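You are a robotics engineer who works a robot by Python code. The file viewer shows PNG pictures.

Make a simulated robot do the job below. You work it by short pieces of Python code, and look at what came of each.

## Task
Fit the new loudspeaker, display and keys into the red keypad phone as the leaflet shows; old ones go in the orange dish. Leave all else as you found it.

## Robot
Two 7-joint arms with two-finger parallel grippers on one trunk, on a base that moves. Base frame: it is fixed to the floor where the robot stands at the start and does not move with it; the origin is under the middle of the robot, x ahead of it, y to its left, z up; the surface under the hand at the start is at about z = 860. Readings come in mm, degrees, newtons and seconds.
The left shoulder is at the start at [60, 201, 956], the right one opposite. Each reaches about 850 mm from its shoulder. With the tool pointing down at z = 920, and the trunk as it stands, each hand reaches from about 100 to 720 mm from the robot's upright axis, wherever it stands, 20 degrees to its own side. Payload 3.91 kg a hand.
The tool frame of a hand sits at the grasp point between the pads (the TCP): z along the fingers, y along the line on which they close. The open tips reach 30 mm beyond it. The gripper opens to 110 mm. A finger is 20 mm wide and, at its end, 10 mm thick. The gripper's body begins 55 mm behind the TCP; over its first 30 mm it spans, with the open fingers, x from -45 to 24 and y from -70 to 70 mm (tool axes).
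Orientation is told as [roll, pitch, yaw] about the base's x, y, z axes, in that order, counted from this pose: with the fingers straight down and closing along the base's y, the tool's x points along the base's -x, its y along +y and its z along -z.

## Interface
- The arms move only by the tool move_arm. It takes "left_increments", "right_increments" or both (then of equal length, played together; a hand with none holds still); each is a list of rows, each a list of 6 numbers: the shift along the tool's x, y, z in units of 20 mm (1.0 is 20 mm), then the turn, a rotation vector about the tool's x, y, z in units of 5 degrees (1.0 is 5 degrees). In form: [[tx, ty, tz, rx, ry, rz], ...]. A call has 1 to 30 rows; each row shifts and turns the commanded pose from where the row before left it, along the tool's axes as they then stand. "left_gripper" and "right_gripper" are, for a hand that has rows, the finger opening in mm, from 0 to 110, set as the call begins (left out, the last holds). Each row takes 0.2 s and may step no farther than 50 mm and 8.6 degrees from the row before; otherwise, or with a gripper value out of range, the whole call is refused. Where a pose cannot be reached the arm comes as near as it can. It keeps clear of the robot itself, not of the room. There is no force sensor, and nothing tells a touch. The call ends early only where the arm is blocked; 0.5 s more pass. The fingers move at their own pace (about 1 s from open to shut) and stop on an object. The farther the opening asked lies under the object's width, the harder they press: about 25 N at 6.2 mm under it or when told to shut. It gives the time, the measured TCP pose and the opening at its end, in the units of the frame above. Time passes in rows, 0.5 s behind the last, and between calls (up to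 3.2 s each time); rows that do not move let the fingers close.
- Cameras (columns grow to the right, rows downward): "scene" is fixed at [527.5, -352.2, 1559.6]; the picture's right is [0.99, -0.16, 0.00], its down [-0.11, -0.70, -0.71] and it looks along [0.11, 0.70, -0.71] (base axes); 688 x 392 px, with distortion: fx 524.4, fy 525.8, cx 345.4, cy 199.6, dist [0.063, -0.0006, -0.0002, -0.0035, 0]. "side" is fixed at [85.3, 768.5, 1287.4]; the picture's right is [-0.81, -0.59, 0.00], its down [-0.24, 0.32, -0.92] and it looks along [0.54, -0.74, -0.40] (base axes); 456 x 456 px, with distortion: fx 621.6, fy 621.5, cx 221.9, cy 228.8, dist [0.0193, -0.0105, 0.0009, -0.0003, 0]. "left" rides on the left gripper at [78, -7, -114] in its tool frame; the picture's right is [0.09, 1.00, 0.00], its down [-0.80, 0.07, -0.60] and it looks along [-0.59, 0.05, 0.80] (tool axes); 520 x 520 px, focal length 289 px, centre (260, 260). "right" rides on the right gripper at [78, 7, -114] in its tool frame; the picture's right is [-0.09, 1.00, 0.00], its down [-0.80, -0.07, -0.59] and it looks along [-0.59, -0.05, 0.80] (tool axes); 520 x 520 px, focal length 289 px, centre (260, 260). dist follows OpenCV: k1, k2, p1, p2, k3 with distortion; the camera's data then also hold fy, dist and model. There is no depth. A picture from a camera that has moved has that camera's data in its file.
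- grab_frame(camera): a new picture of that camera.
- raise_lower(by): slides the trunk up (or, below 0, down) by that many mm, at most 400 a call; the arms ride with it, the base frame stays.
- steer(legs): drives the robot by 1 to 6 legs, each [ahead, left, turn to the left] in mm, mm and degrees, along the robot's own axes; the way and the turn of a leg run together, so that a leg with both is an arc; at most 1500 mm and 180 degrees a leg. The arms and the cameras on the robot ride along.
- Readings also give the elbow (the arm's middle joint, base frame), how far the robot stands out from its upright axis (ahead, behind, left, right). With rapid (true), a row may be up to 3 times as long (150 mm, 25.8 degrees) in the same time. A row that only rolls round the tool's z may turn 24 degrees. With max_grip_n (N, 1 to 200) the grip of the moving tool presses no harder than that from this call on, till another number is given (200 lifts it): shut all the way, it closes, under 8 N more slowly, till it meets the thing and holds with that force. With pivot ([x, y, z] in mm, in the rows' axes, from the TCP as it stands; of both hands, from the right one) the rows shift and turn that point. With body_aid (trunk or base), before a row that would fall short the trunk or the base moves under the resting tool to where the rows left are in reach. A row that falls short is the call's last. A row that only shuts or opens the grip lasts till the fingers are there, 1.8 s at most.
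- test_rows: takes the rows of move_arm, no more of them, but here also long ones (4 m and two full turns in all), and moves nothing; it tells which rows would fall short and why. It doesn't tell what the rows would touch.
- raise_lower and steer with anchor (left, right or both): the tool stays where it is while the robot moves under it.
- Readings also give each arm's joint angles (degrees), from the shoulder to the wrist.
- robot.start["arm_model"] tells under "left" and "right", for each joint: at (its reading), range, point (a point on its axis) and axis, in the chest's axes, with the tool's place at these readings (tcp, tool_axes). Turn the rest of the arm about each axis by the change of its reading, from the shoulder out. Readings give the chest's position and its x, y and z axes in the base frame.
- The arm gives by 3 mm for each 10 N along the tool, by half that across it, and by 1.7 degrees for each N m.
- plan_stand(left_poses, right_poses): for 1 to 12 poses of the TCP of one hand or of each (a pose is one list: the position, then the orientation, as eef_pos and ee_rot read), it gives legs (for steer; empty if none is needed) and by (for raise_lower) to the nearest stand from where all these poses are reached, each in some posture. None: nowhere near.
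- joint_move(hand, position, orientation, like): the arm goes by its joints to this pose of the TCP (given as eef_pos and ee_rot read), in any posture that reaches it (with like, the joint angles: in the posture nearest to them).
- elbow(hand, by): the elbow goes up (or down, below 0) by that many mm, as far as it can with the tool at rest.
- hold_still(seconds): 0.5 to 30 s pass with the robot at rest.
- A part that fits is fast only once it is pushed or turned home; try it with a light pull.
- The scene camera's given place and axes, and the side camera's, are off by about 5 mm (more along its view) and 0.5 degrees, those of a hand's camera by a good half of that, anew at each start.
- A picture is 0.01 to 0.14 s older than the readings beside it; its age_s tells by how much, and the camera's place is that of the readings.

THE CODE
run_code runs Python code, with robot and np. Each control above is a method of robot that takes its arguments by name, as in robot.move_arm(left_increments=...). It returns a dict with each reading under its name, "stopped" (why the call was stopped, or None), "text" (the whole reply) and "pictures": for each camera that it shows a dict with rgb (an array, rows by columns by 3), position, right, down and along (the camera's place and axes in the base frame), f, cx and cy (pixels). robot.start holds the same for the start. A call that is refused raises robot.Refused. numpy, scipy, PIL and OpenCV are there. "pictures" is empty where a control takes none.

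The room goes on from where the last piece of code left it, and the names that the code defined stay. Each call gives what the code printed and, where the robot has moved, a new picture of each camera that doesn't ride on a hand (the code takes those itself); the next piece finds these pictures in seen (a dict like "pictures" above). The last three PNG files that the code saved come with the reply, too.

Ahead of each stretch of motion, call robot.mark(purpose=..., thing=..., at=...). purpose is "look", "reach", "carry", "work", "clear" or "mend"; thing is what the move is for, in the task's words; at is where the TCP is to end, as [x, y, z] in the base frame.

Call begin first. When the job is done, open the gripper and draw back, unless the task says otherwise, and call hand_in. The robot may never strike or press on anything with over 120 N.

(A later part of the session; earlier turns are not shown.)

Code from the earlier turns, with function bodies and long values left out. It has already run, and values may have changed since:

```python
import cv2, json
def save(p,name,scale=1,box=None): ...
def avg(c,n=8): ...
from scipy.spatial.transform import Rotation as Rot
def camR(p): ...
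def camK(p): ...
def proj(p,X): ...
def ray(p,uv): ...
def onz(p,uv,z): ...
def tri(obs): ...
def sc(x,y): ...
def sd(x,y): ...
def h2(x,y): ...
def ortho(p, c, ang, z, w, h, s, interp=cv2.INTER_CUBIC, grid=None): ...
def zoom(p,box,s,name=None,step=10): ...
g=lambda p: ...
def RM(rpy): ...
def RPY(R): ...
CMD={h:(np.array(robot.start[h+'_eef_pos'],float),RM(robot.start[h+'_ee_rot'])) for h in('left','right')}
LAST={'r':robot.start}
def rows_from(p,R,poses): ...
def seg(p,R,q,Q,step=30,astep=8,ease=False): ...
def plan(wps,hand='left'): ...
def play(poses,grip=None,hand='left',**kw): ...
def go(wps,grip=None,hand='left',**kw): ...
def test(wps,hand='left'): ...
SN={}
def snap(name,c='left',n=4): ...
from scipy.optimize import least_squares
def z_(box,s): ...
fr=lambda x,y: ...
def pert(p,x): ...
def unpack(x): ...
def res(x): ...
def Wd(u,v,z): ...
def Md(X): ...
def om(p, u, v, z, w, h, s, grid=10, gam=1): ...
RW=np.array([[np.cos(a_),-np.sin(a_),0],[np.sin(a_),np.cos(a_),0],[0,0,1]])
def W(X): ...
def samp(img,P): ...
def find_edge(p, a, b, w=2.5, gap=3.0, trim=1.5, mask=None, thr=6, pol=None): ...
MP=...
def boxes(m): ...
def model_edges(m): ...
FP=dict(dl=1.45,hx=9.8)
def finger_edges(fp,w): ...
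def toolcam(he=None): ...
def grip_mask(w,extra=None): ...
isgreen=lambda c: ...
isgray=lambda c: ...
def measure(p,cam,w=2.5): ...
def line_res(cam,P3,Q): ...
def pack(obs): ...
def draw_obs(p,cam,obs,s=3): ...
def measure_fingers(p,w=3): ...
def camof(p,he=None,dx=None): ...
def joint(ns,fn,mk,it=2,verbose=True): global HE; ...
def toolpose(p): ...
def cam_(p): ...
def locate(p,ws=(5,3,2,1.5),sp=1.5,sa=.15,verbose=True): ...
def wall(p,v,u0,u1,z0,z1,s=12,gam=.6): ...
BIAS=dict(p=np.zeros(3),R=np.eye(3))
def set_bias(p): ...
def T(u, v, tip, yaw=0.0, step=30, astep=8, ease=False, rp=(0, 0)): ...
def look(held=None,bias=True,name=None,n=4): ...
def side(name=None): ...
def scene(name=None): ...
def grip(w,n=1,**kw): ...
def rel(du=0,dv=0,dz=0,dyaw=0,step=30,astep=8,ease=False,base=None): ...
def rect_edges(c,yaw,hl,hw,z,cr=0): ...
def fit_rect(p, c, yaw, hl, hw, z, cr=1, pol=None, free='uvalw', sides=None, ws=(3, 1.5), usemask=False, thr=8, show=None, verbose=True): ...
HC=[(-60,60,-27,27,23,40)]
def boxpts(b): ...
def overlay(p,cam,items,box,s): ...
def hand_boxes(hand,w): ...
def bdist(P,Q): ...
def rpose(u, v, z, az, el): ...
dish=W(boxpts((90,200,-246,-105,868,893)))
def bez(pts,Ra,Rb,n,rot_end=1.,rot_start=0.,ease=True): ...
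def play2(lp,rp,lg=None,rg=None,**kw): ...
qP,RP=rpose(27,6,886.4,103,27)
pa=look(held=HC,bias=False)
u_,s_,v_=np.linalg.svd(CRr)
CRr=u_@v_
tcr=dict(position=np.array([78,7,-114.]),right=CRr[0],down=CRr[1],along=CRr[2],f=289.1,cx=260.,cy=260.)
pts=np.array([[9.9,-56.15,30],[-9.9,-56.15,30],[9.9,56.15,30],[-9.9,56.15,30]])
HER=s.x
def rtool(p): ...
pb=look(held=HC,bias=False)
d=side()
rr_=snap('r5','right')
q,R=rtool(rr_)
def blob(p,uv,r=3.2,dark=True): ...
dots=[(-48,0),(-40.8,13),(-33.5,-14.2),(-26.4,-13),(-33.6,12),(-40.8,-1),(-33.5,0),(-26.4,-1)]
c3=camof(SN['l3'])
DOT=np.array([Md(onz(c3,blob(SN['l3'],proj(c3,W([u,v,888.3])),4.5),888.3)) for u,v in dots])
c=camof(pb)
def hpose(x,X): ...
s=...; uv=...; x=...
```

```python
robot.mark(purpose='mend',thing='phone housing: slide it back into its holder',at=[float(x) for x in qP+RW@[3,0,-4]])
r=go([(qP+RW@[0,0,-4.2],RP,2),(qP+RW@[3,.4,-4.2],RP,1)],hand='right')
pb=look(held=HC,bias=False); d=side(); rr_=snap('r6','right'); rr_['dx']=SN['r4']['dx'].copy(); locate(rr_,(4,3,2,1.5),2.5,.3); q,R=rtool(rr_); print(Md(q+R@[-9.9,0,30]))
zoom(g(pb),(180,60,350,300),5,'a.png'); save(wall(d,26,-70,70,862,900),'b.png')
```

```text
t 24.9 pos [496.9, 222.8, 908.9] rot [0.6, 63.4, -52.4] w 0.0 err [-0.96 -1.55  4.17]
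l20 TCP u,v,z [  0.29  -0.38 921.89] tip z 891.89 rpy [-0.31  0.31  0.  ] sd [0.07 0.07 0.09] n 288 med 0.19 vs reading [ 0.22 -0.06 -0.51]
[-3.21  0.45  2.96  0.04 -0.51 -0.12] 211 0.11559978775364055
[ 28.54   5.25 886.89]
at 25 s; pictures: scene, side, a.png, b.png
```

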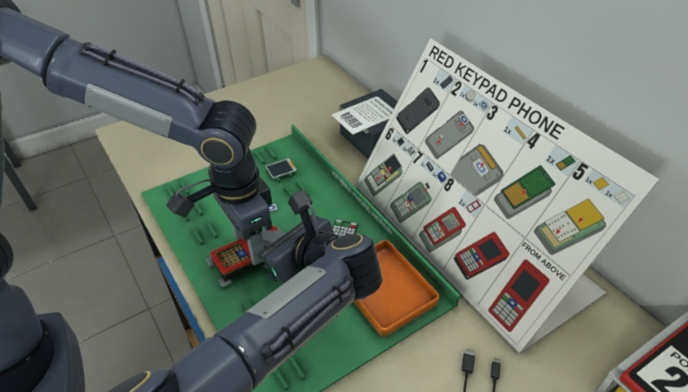

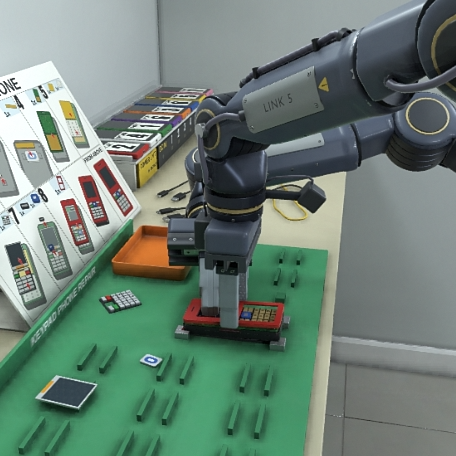

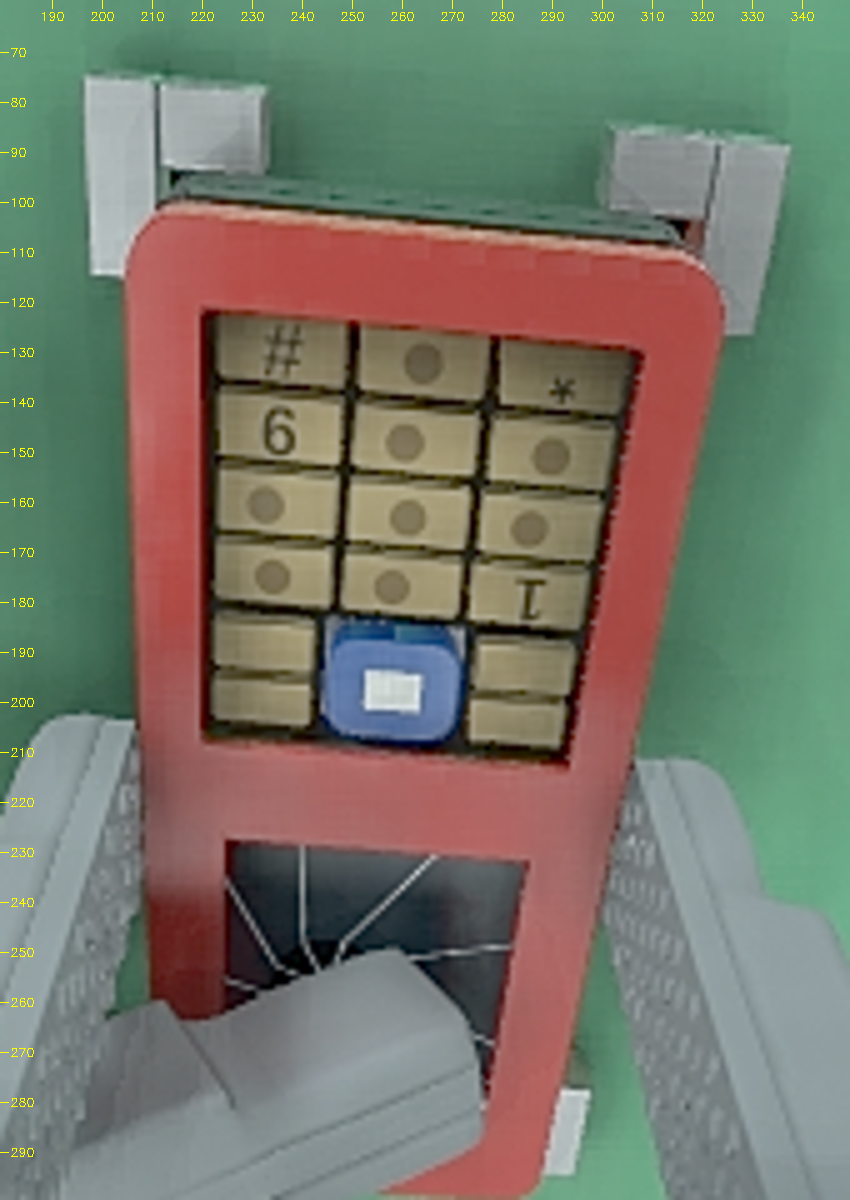

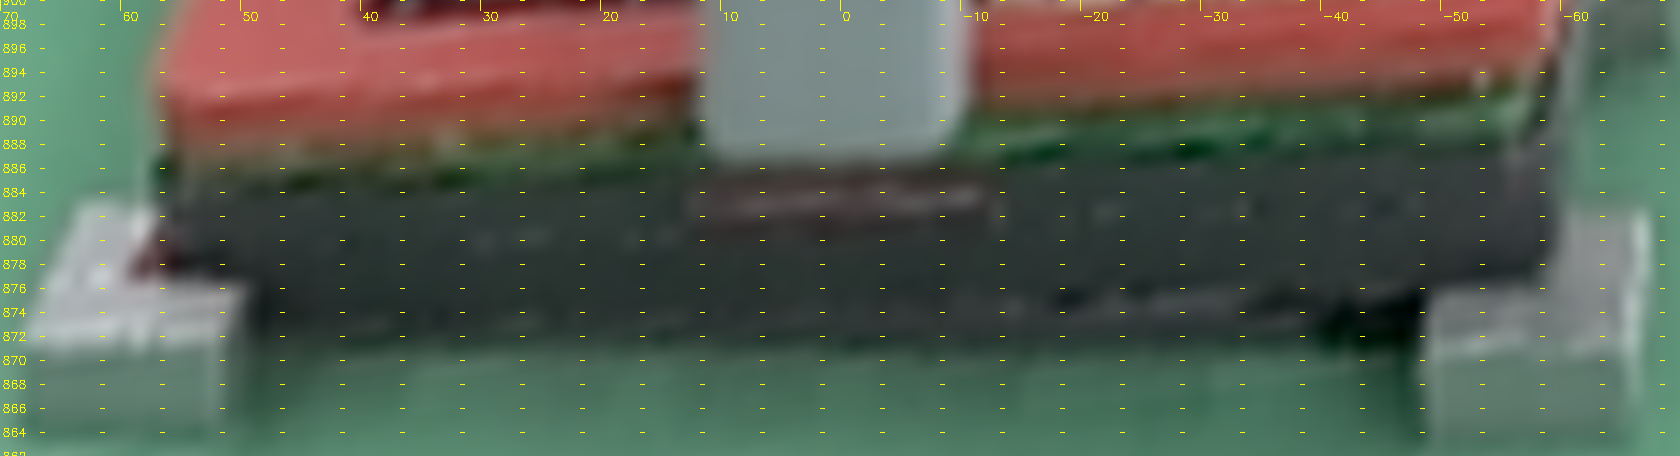

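```python
for n in('l18','l19','l20'):
    q=SN[n]; c=camof(q); X=hpose(np.array([-.5,-.5,0,0,2.4 if n!='l18' else 3.6,0]),DOT)
    Y=np.array([Md(onz(c,blob(q,proj(c,W(k)),4.5),k[2])) for k in X]); print(n,(Y-X)[:,:2].mean(0),(Y-X)[[0,5,6,7],:2].T)
a=np.hstack([om(camof(SN[n]),-56,0,876.3,74,30,11,5,.6) for n in('l3','l19')])
b=np.hstack([om(camof(SN[n]),-56,0,876.3,74,30,11,5,.6) for n in('l9','l20')])
c_=np.hstack([om(camof(SN[n]),20,0,887,74,40,11,5,.6) for n in('l19','l20')])
save(np.vstack([a,b,c_]),'a.png')
s=scene(); zoom(g(s),(195,225,265,295),14,'b.png')
save(np.vstack([wall(SN['r5'],-26,-70,-10,866,900,20),wall(SN['r6'],-26,-70,-10,866,900,20)]),'c.png')
```

```text
l18 [-0.15  0.1 ] [[-0.11 -0.11 -0.15 -0.31]
 [ 0.04  0.08  0.08  0.16]]
l19 [-0.05  0.2 ] [[-0.28 -0.21 -0.03  0.32]
 [ 0.31  0.28  0.2   0.23]]
l20 [-0.06  0.19] [[-0.27 -0.15 -0.06 -0.01]
 [ 0.36  0.25  0.18  0.15]]
at 25 s; pictures: a.png, b.png, c.png
```

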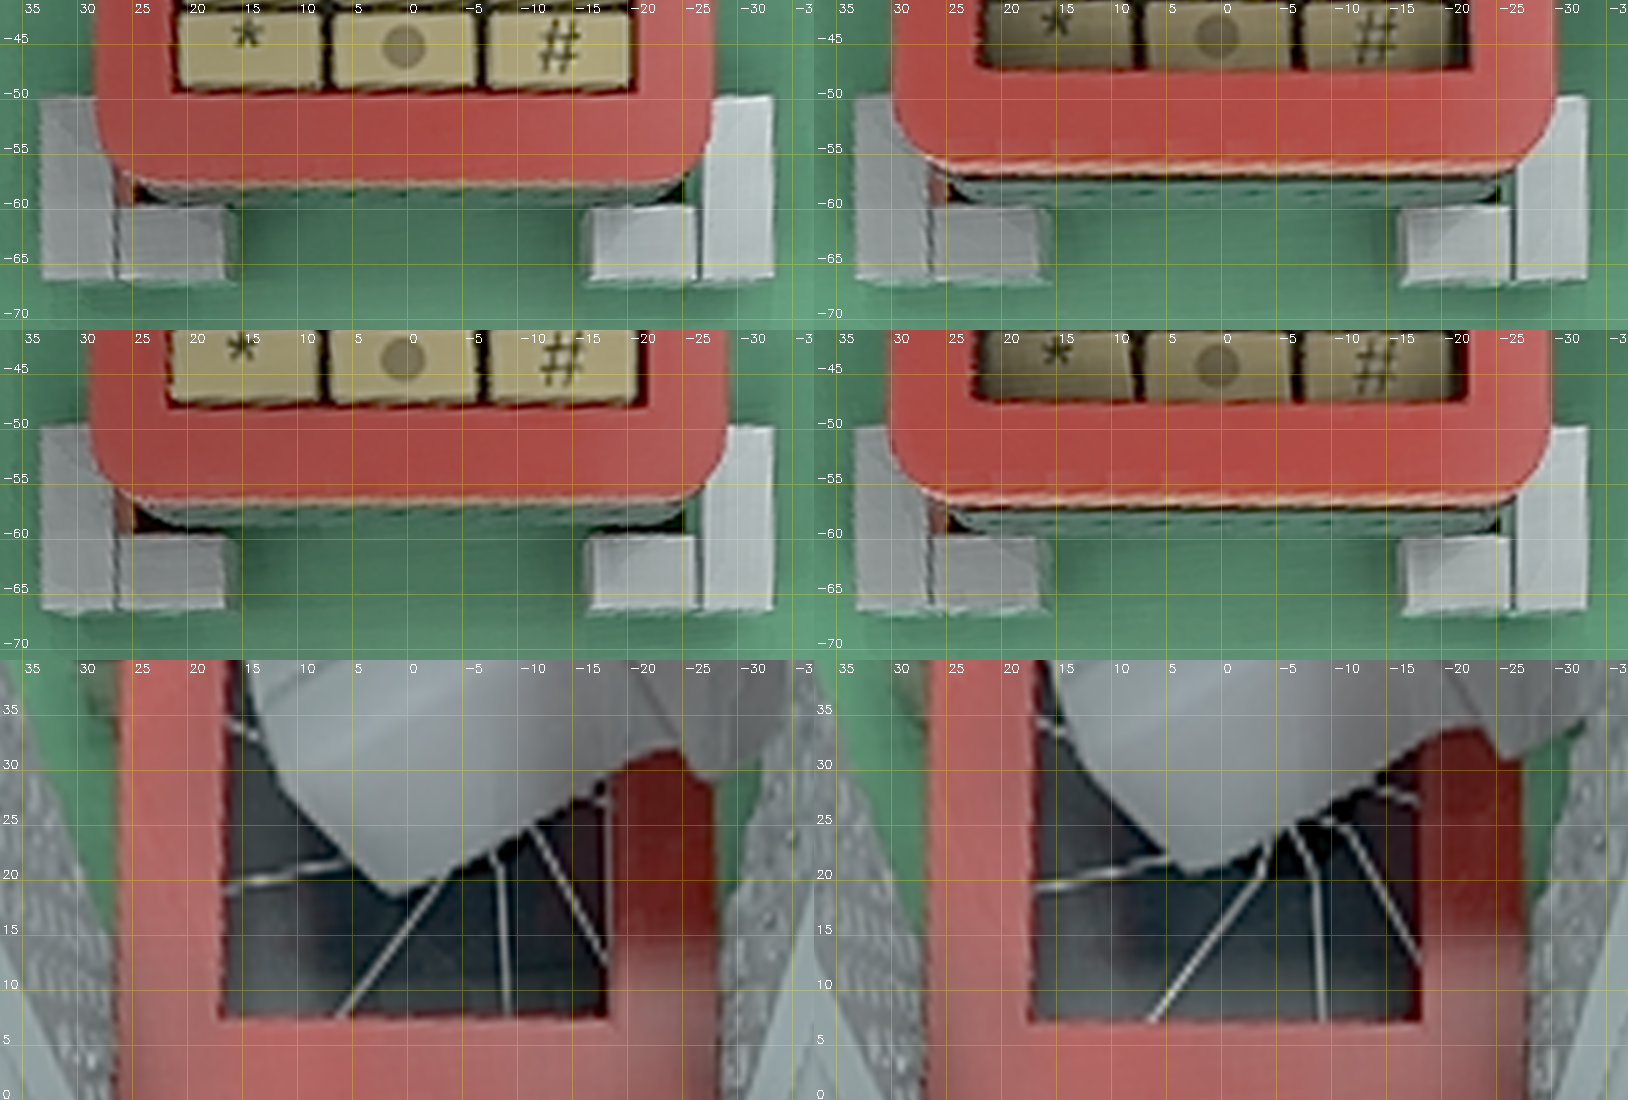

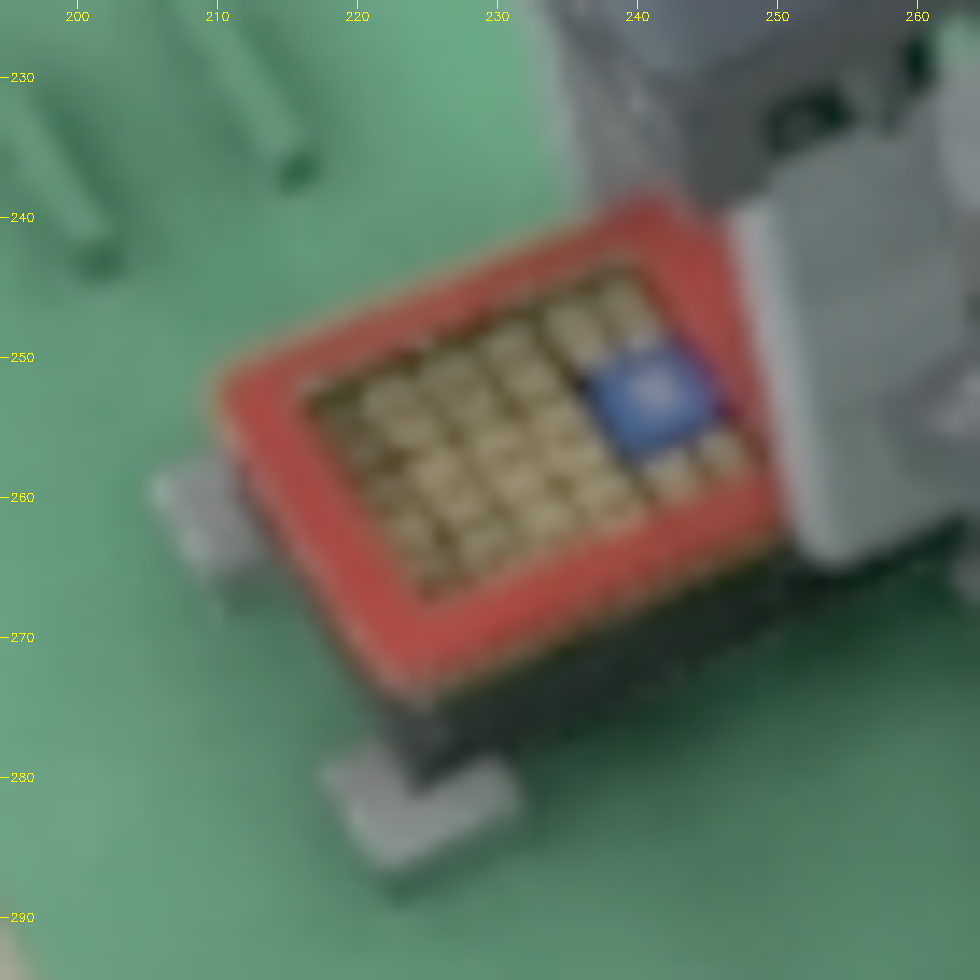

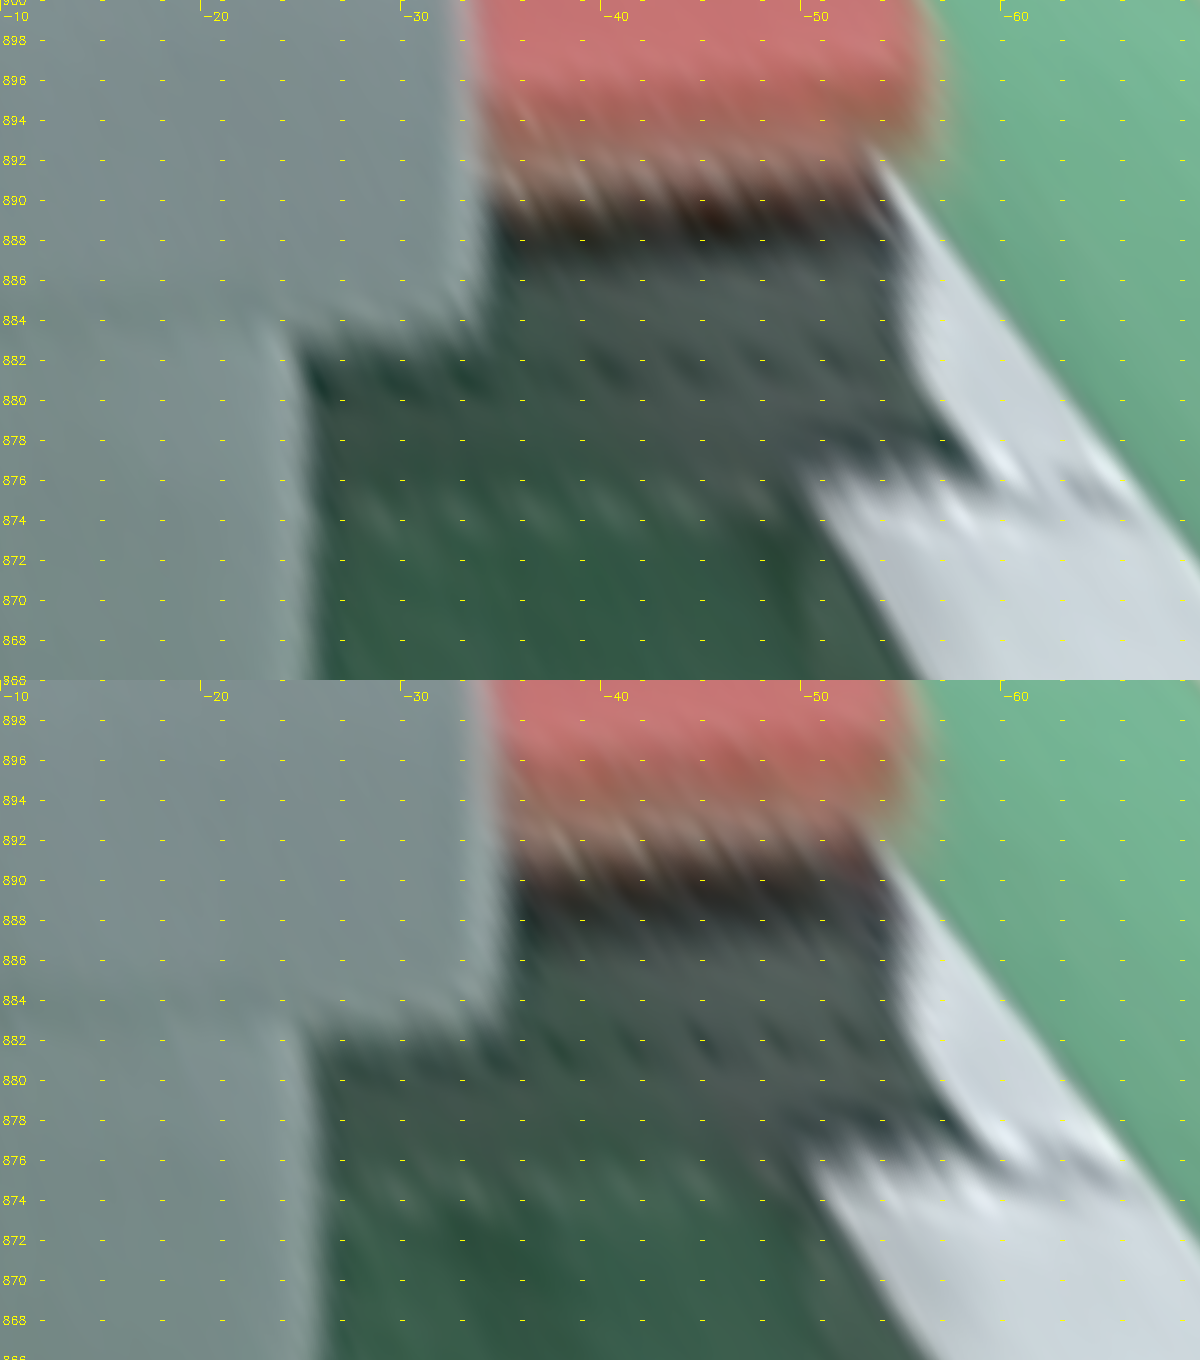

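```python
qr=CMD['right'][0]; zt=RP[:,2]
qK,RK=rpose(-15,-115,905,80,27)
rp=[(qr+[0,0,3.5],RP),(qr+[0,0,4.5]-zt*12,RP),(qr+[0,0,4.5]-zt*35,RP),(qr+[0,0,4.5]-zt*60,RP)]
rp+=bez([rp[-1][0],rp[-1][0]-zt*30,qK],RP,RK,6)
set_bias(pb)
a=CMD['left']; tgt=T(MP['u1'],MP['v1'],885,0,rp=(0,-2.5))
lp=[a]*4+[(a[0]+[0,0,5],a[1])]+bez([a[0]+[0,0,5],a[0]+[0,0,40],tgt[0]+[0,0,50],tgt[0]],a[1],tgt[1],10)
cl=[]
for i in range(len(lp)):
    q,R=rp[min(i,len(rp)-1)]; RB=[q+P_@R.T for P_ in hand_boxes('right',0)]; LB=[lp[i][0]+BIAS['p']+P_@lp[i][1].T for P_ in hand_boxes('left',52)]
    cl.append((min(bdist(x,y) for x in LB for y in RB),min(bdist(dish,b) for b in RB),min(b[:,2].min() for b in RB)))
print(np.round(cl).T); print(robot.test_rows(right_increments=rows_from(*CMD['right'],rp))['text'])
robot.mark(purpose='carry',thing='red front cover: set it aside on the ribs',at=[float(x) for x in W([MP['u1'],MP['v1'],902])])
play2(lp,rp)
HC=[(-60,60,-27,27,22,36)]
p=look(held=HC); d=side(); rr_=snap('r7','right')
save(g(p),'a.png',2.5,(0,0,520,330)); save(g(rr_),'b.png',3,(0,0,520,330)); zoom(g(d),(165,285,300,360),11,'c.png')
```

```text
bias [-1.42  0.03  3.13] [-0.03  0.25 -0.16]
[[ 10.  10.  14.  18.  20.  22.  34.  65. 106. 149. 179. 200. 212. 216. 216.]
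 [ 19.  20.  24.  34.  37.  42.  51.  52.  62.  73.  73.  73.  73.  73.  73.]
 [886. 892. 903. 914. 916. 919. 919. 915. 909. 905. 905. 905. 905. 905. 905.]]
every row is in reach
left t 28.3 [437.3, 389.0, 911.2] [0.2, -2.9, 24.3] 51.7 err [-2.39 -1.   -0.67]
right t 28.3 [496.8, 92.3, 927.9] [-0.2, 62.9, -76.4] 0.0 err [-1.22  0.96  0.37]
l21 TCP u,v,z [ 47.95 159.24 913.65] tip z 883.65 rpy [ 0.17 -2.89 -0.1 ] sd [0.07 0.09 0.06] n 380 med 0.22 vs reading [ 1.46 -0.59  2.45]
  bias [-1.13 -0.53  1.78] [ 0.14 -0.14 -0.25]
at 28 s; pictures: scene, side, a.png, b.png, c.png
```

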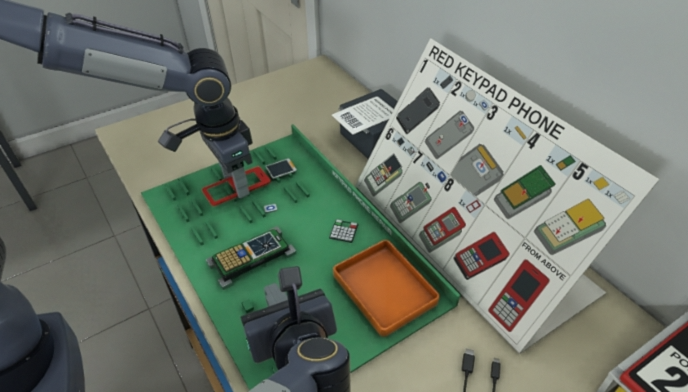

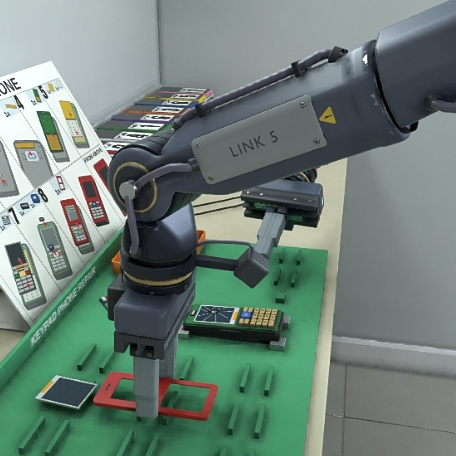

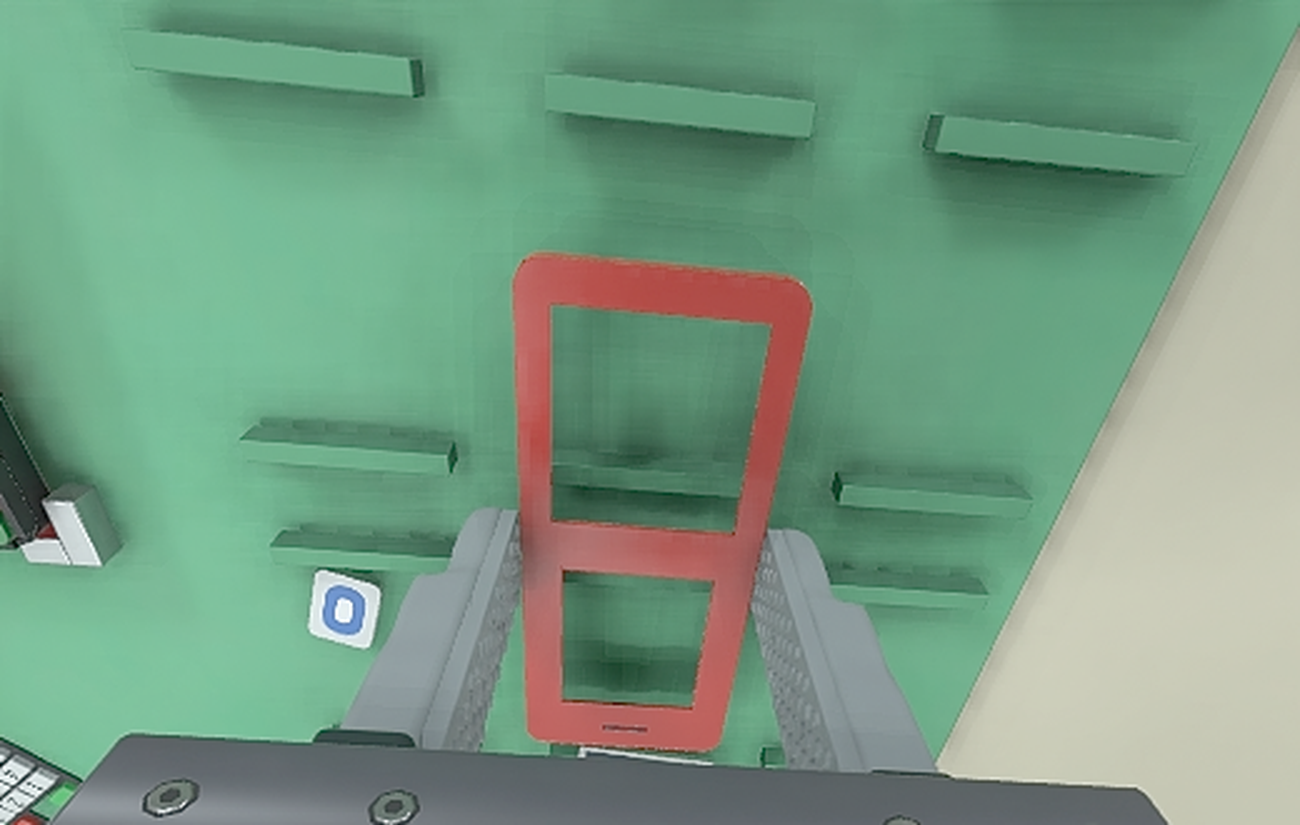

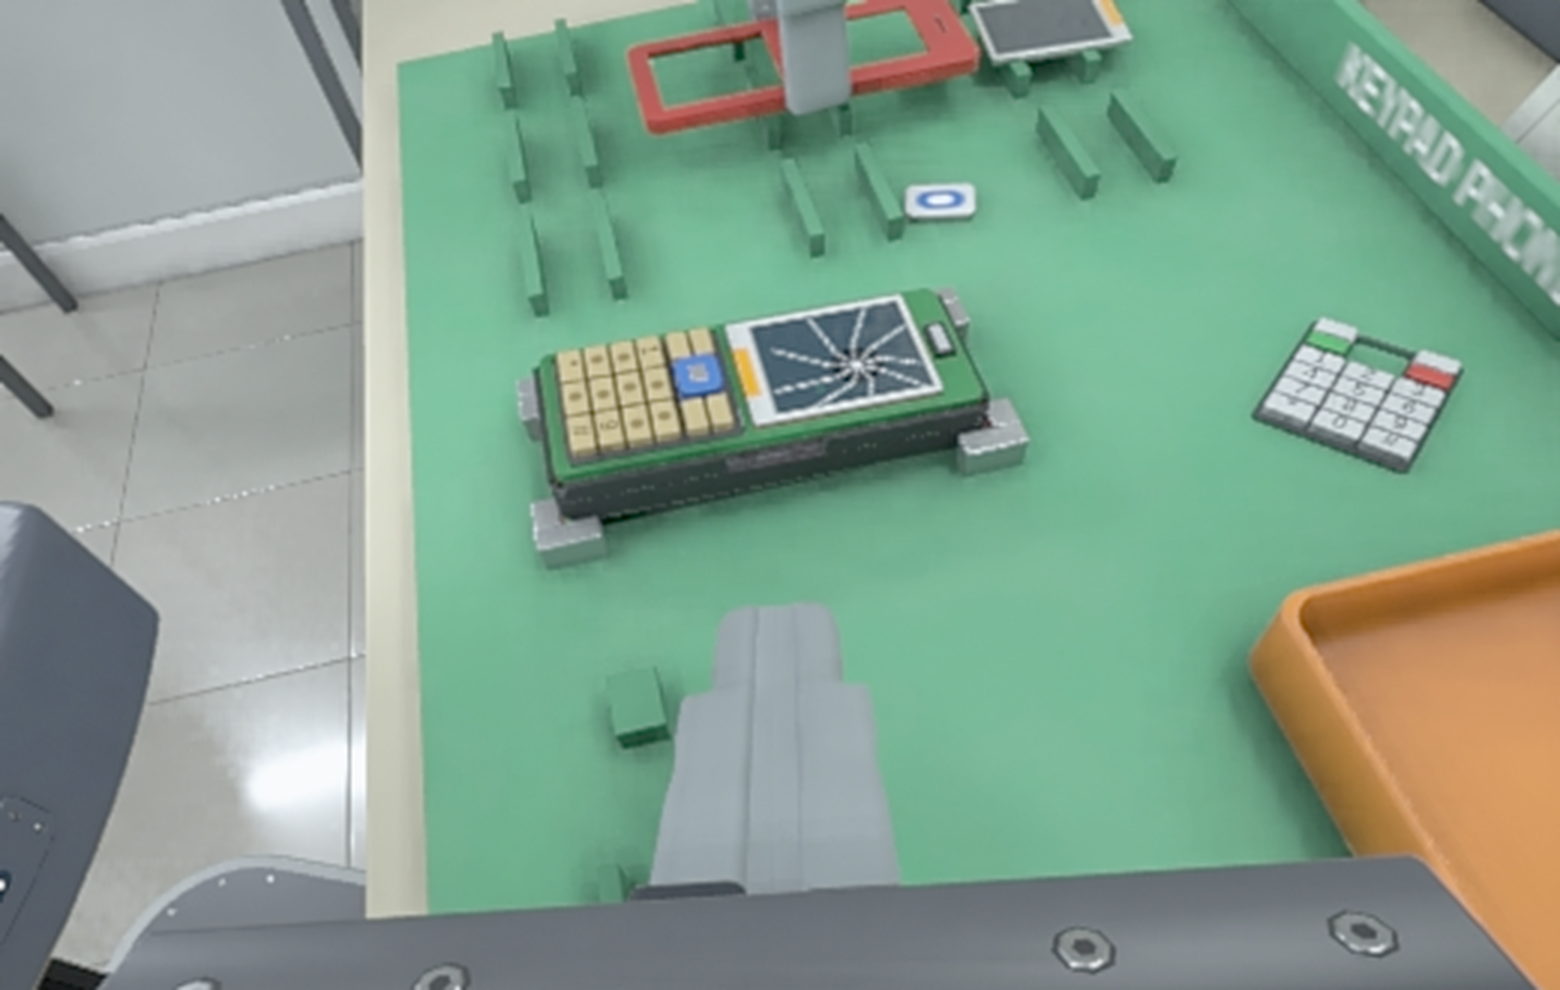

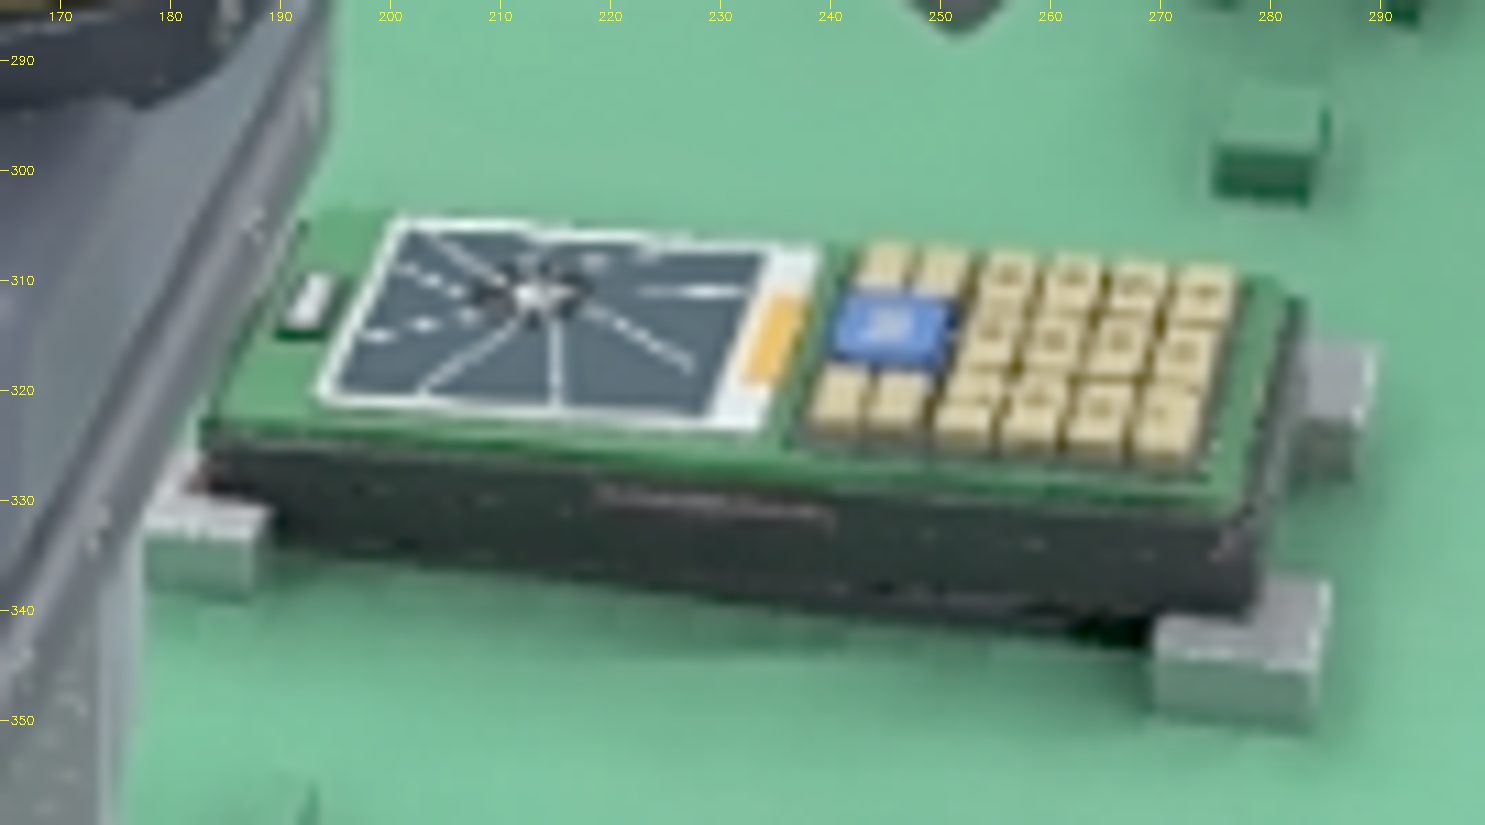

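```python
def rect_model(u0,u1,v0,v1,z=0,cr=1,pol=None,inward=False,sides='tblr'):
    sg=-1 if inward else 1; E=[]
    for k,A_,B_,n in(('t',(u1,v0+cr),(u1,v1-cr),(1,0)),('b',(u0,v0+cr),(u0,v1-cr),(-1,0)),('l',(u0+cr,v1),(u1-cr,v1),(0,1)),('r',(u0+cr,v0),(u1-cr,v0),(0,-1))):
        if k in sides: E.append((np.r_[A_,z],np.r_[B_,z],np.r_[n,0]*sg,pol))
    return E
def xf(x,X): return np.asarray(X,float)@Rot.from_euler('xyz',x[3:6],degrees=True).as_matrix().T+x[:3]
BODY=np.zeros((520,520),np.uint8); cv2.fillPoly(BODY,[np.int32([[0,280],[80,290],[380,302],[519,312],[519,519],[0,519]])],1)
def fit_pose(ps,model,x0,sig=(3,3,3,3,3,3),ws=(3,2,1.5),thr=8,fingers=False,verbose=True,draw=None):
    # pose (u,v,z,roll,pitch,yaw) in the phone frame of an edge model, from one or more pictures
    ps=ps if isinstance(ps,list) else [ps]; x0=np.array(x0,float); x=x0.copy(); sig=np.array(sig,float)
    for w in ws:
        O_=[]
        for p in ps:
            cam=cam_(p); P3=[];Q=[];wt=[]
            mask=None if p['cam']!='left' else (grip_mask(float(p['gripper_width'])) if fingers else BODY)
            for A_,B_,n,pol in model:
                mid=(A_+B_)/2; a,b,m0,m1=proj(cam,W(xf(x,[A_,B_,mid,mid+n*.5]))); o=m1-m0; d=b-a
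                if d[0]*o[1]-d[1]*o[0]<0: a,b=b,a
                for q,G,ci,co in find_edge(p,a,b,w,gap=2,trim=.5,mask=mask,pol=pol,thr=thr): P3.append([A_,B_]);Q.append(q);wt.append(min(1,G/25))
            if Q: O_.append((p,cam,np.array(P3),np.array(Q),np.array(wt)))
        def rr(y):
            q=np.concatenate([line_res(cam,W(xf(y,P3)),Q)*wt/(.3*max(1,w/2)) for p,cam,P3,Q,wt in O_])
            return np.r_[.7*np.sign(q)*np.sqrt(np.log1p(q*q)),(y-x0)/sig]
        s=least_squares(rr,x); x=s.x
    R_=[line_res(cam,W(xf(x,P3)),Q) for p,cam,P3,Q,wt in O_]
    if verbose: print('pose',x,'sd',np.sqrt(np.diag(np.linalg.inv(s.jac.T@s.jac))),[(len(r),round(float(np.median(abs(r))),2)) for r in R_])
    if draw:
        ims=[]
        for (p,cam,P3,Q,wt),r in zip(O_,R_):
            lo=np.maximum(Q.min(0)-12,0).astype(int); hi=(Q.max(0)+12).astype(int); sc_=700/(hi[1]-lo[1]); sc_=min(sc_,800/(hi[0]-lo[0]))
            im=zoom(g(p),(*lo,*hi),sc_,step=20)
            for q,e in zip(Q,r): cv2.circle(im,tuple(np.int32((q+.5-lo)*sc_)),2,(255,255,0) if abs(e)<.5 else (255,0,255),-1)
            ims.append(np.pad(im,((0,705-im.shape[0]),(0,0),(0,0))))
        save(np.hstack(ims),draw)
    return x
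def in_tool(p,x):
    q,R=p['tool']; return R.T@(W(x[:3])-q),R.T@RW@Rot.from_euler('xyz',x[3:],degrees=True).as_matrix()
def TP(grasp,x,step=30,astep=8,ease=False):
    # waypoint that brings a held part (grasp = its pose in the tool) to pose x of the phone frame
    gp,gR=grasp; x=np.array(x,float); R=RW@Rot.from_euler('xyz',x[3:],degrees=True).as_matrix()@gR.T
    return (W(x[:3])-R@gp-BIAS['p'],BIAS['R'].T@R,step,astep,ease)
def part_pose(p,grasp):
    q,R=p['tool']; return np.r_[Md(q+R@grasp[0]),Rot.from_matrix(RW.T@R@grasp[1]).as_euler('xyz',degrees=True)]
RED=(-.8,.6,0)
COVER=rect_model(-59,59,-26,26,0,6,RED,sides='lrt')+rect_model(-51.85,-8.75,-19.66,19.66,0,1,RED,True,'blr')+rect_model(3,43,-17,17,0,1,RED,True,'blr')
print('seated:'); fit_pose(SN['l3'],COVER,[0,0,887.7,0,0,0])
x=fit_pose(p,COVER,[48,159.2,886.7,0,0,0],draw='a.png'); gC=in_tool(p,x); print(gC[0])
rr_['dx']=SN['r6']['dx'].copy(); locate(rr_,(4,3,2,1.5),2.5,.3); RDX=rr_['dx'].copy()
zoom(g(rr_),(165,85,350,195),9,'b.png')
```

```text
seated:
pose [  0.01  -0.09 887.66   0.16   0.18  -0.07] sd [0.04 0.03 0.09 0.45 0.15 0.03] [(375, 0.1)]
pose [ 49.31 159.28 885.9    0.18   0.26  -0.18] sd [0.05 0.03 0.09 0.38 0.15 0.03] [(369, 0.18)]
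[ 0.04 -0.04 27.78]
[-1.43  0.22  4.42  0.02 -0.55  0.07] 148 0.1382010285664429
at 28 s; pictures: a.png, b.png
```

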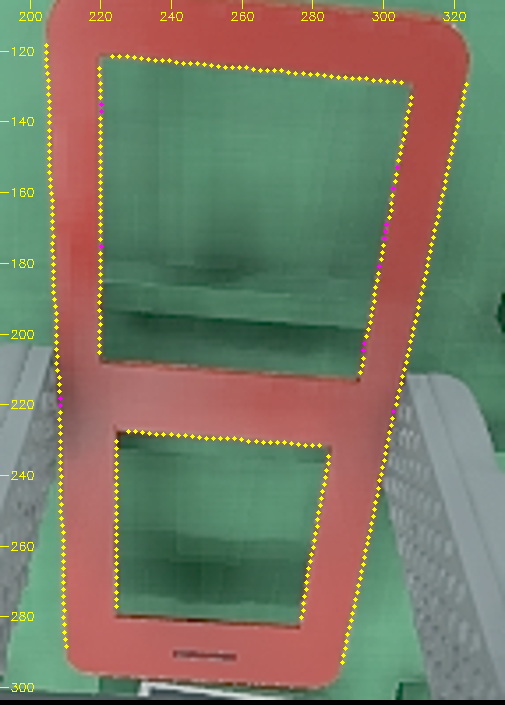

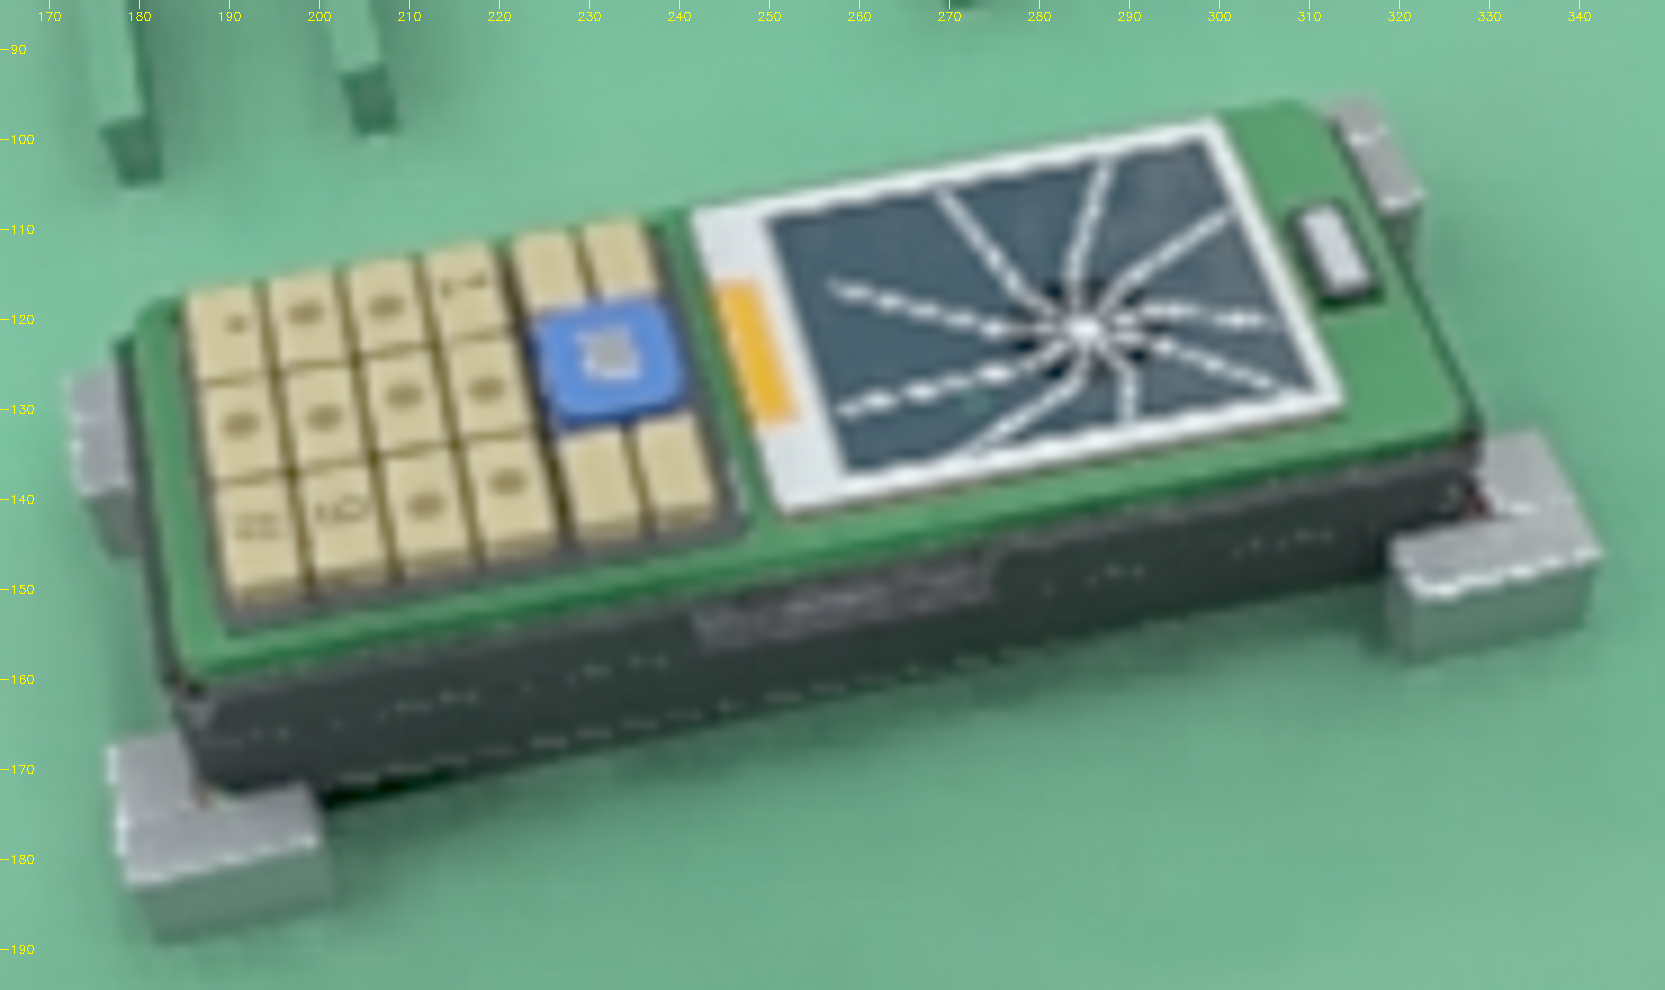

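```python
go([TP(gC,[MP['u1'],MP['v1'],875.8,0,0,0],4)])
p=look(held=HC,bias=False); x=fit_pose(p,COVER,part_pose(p,gC)); print(RW.T@(p['tool'][0]-CMD['left'][0]))
```

```text
t 29.4 pos [437.4, 389.8, 902.9] rot [0.2, -2.9, 24.2] w 51.7 err [-0.41 -0.03  1.13]
l22 TCP u,v,z [ 47.69 159.04 904.21] tip z 874.21 rpy [ 0.14 -2.83 -0.13] sd [0.05 0.07 0.06] n 401 med 0.23 vs reading [ 0.79 -1.48  1.31]
pose [ 49.01 159.03 876.56   0.37   0.36  -0.19] sd [0.05 0.03 0.09 0.37 0.14 0.03] [(369, 0.16)]
[ 0.4  -1.34  2.45]
at 29 s; pictures: scene, side
```

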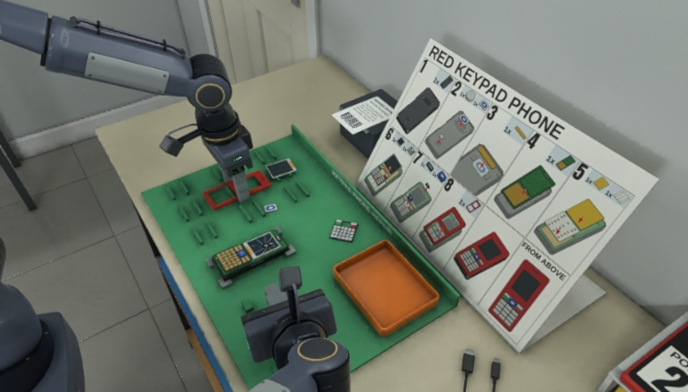

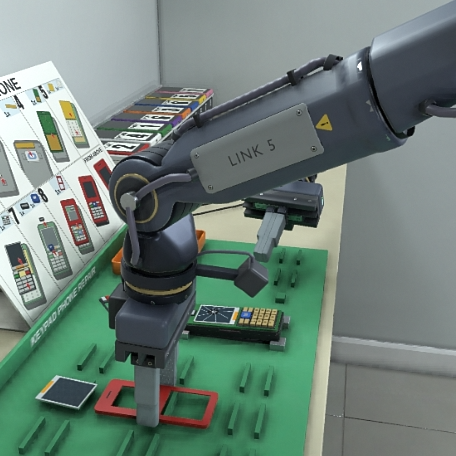

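```python
robot.mark(purpose='clear',thing='red front cover',at=[float(x) for x in W([48,159,925])])
a=CMD['left']
play([a,a,(a[0]+[0,0,6],a[1]),(a[0]+[0,0,18],a[1])],grip=61)
p=look(bias=True); xCover=fit_pose(p,COVER,[49,159,876.3,0,0,0],fingers=True)
robot.mark(purpose='mend',thing='phone housing: nudge it back into its holder',at=[float(x) for x in W([-68.5,0,910])])
a=CMD['left']; t=T(-75,0,884)
play(bez([a[0],a[0]+[0,0,25],t[0]+[0,0,45],t[0]],a[1],t[1],9),grip=6)
p=look(); save(g(p),'a.png',2.5,(0,0,520,330))
```

```text
t 31.0 pos [437.4, 386.5, 923.0] rot [-0.1, -3.3, 24.2] w 60.6 err [-0.41 -3.33  3.23]
l23 TCP u,v,z [ 46.43 157.57 923.24] tip z 893.24 rpy [-0.13 -3.31 -0.11] sd [0.08 0.11 0.06] n 431 med 0.23 vs reading [0.87 0.06 0.24]
  bias [-0.86 -2.82  3.48] [ 0.02 -0.3  -0.46]
pose [ 48.46 158.82 876.3   -0.05  -0.17  -0.16] sd [0.05 0.03 0.11 0.36 0.1  0.04] [(369, 0.14)]
t 33.2 pos [389.1, 193.9, 912.5] rot [-0.1, 0.4, 24.4] w 7.8 err [-1.7  -2.64  1.98]
l24 TCP u,v,z [-76.96   1.19 912.88] tip z 882.88 rpy [0.05 0.55 0.1 ] sd [0.12 0.15 0.17] n 211 med 0.19 vs reading [-0.2   0.1   0.38]
  bias [-2.82 -1.63  2.36] [ 0.07  0.25 -0.36]
at 33 s; pictures: scene, side, a.png
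```

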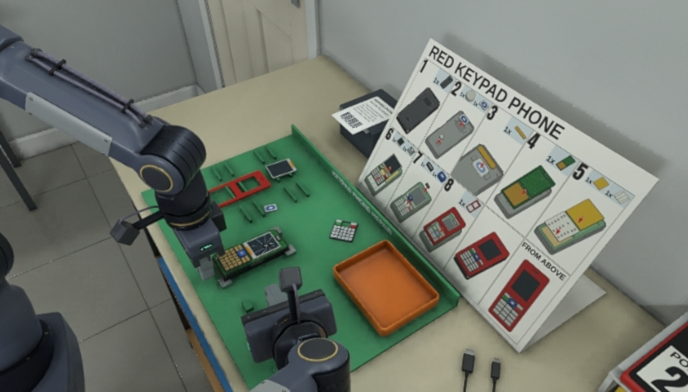

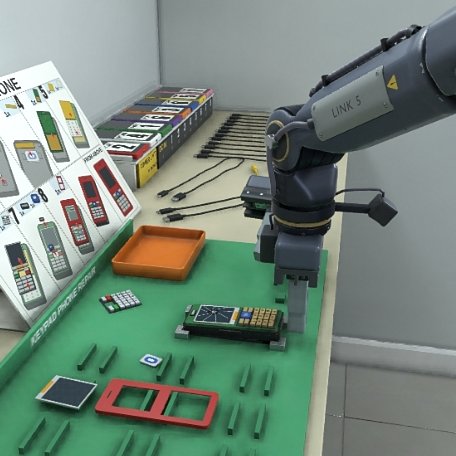

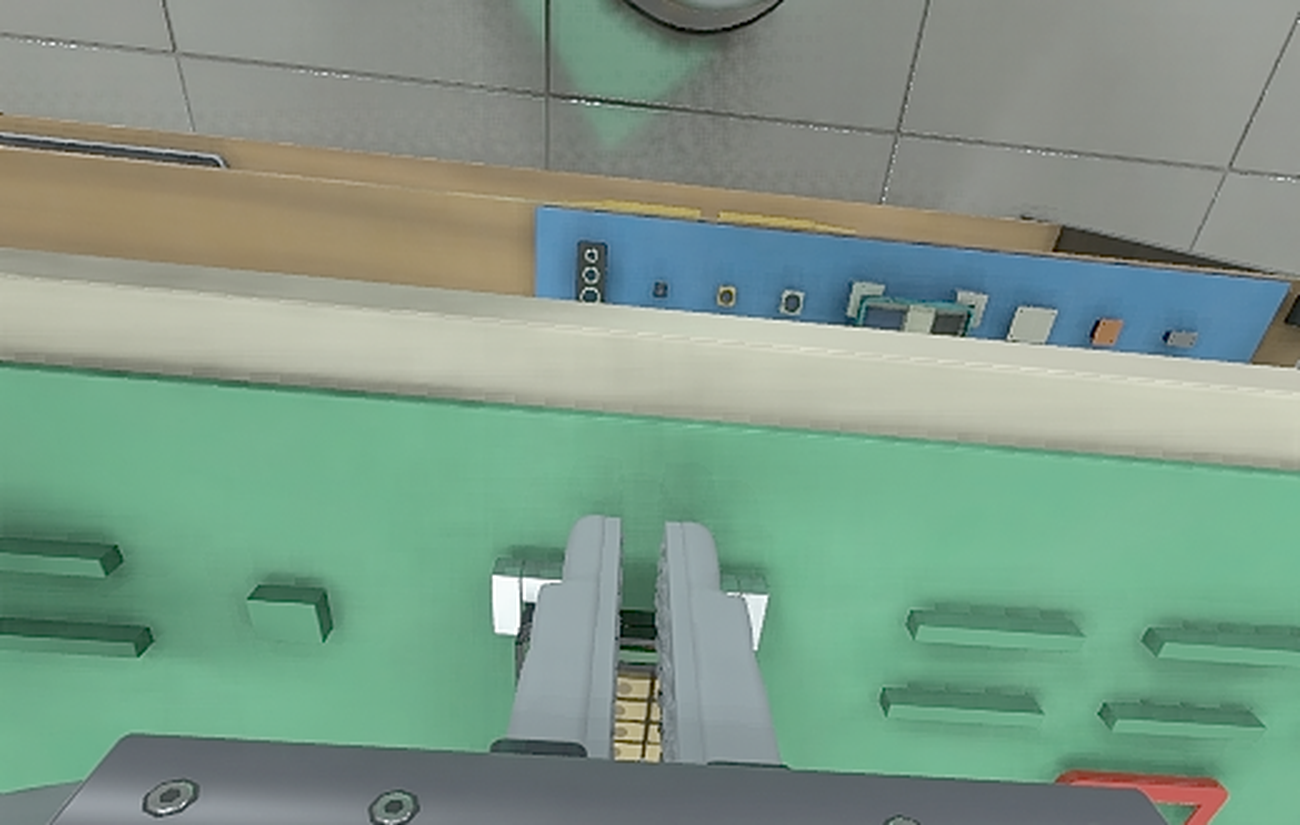

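```python
go([T(-72,0,880,0,4),T(-68.6,0,880,0,1.2)])
p=look(bias=False); d=side(); print(LAST['r']['left_gripper_width'])
save(wall(d,26,-90,70,862,900,10),'b.png')
```

```text
t 34.3 pos [397.1, 197.8, 908.5] rot [0.1, -0.1, 24.3] w 7.8 err [-1.83 -1.05  0.86]
l25 TCP u,v,z [-68.15   0.79 910.18] tip z 880.18 rpy [0.12 0.04 0.05] sd [0.1  0.12 0.14] n 210 med 0.18 vs reading [-0.28 -0.62  1.68]
7.8
at 34 s; pictures: scene, side, b.png
```

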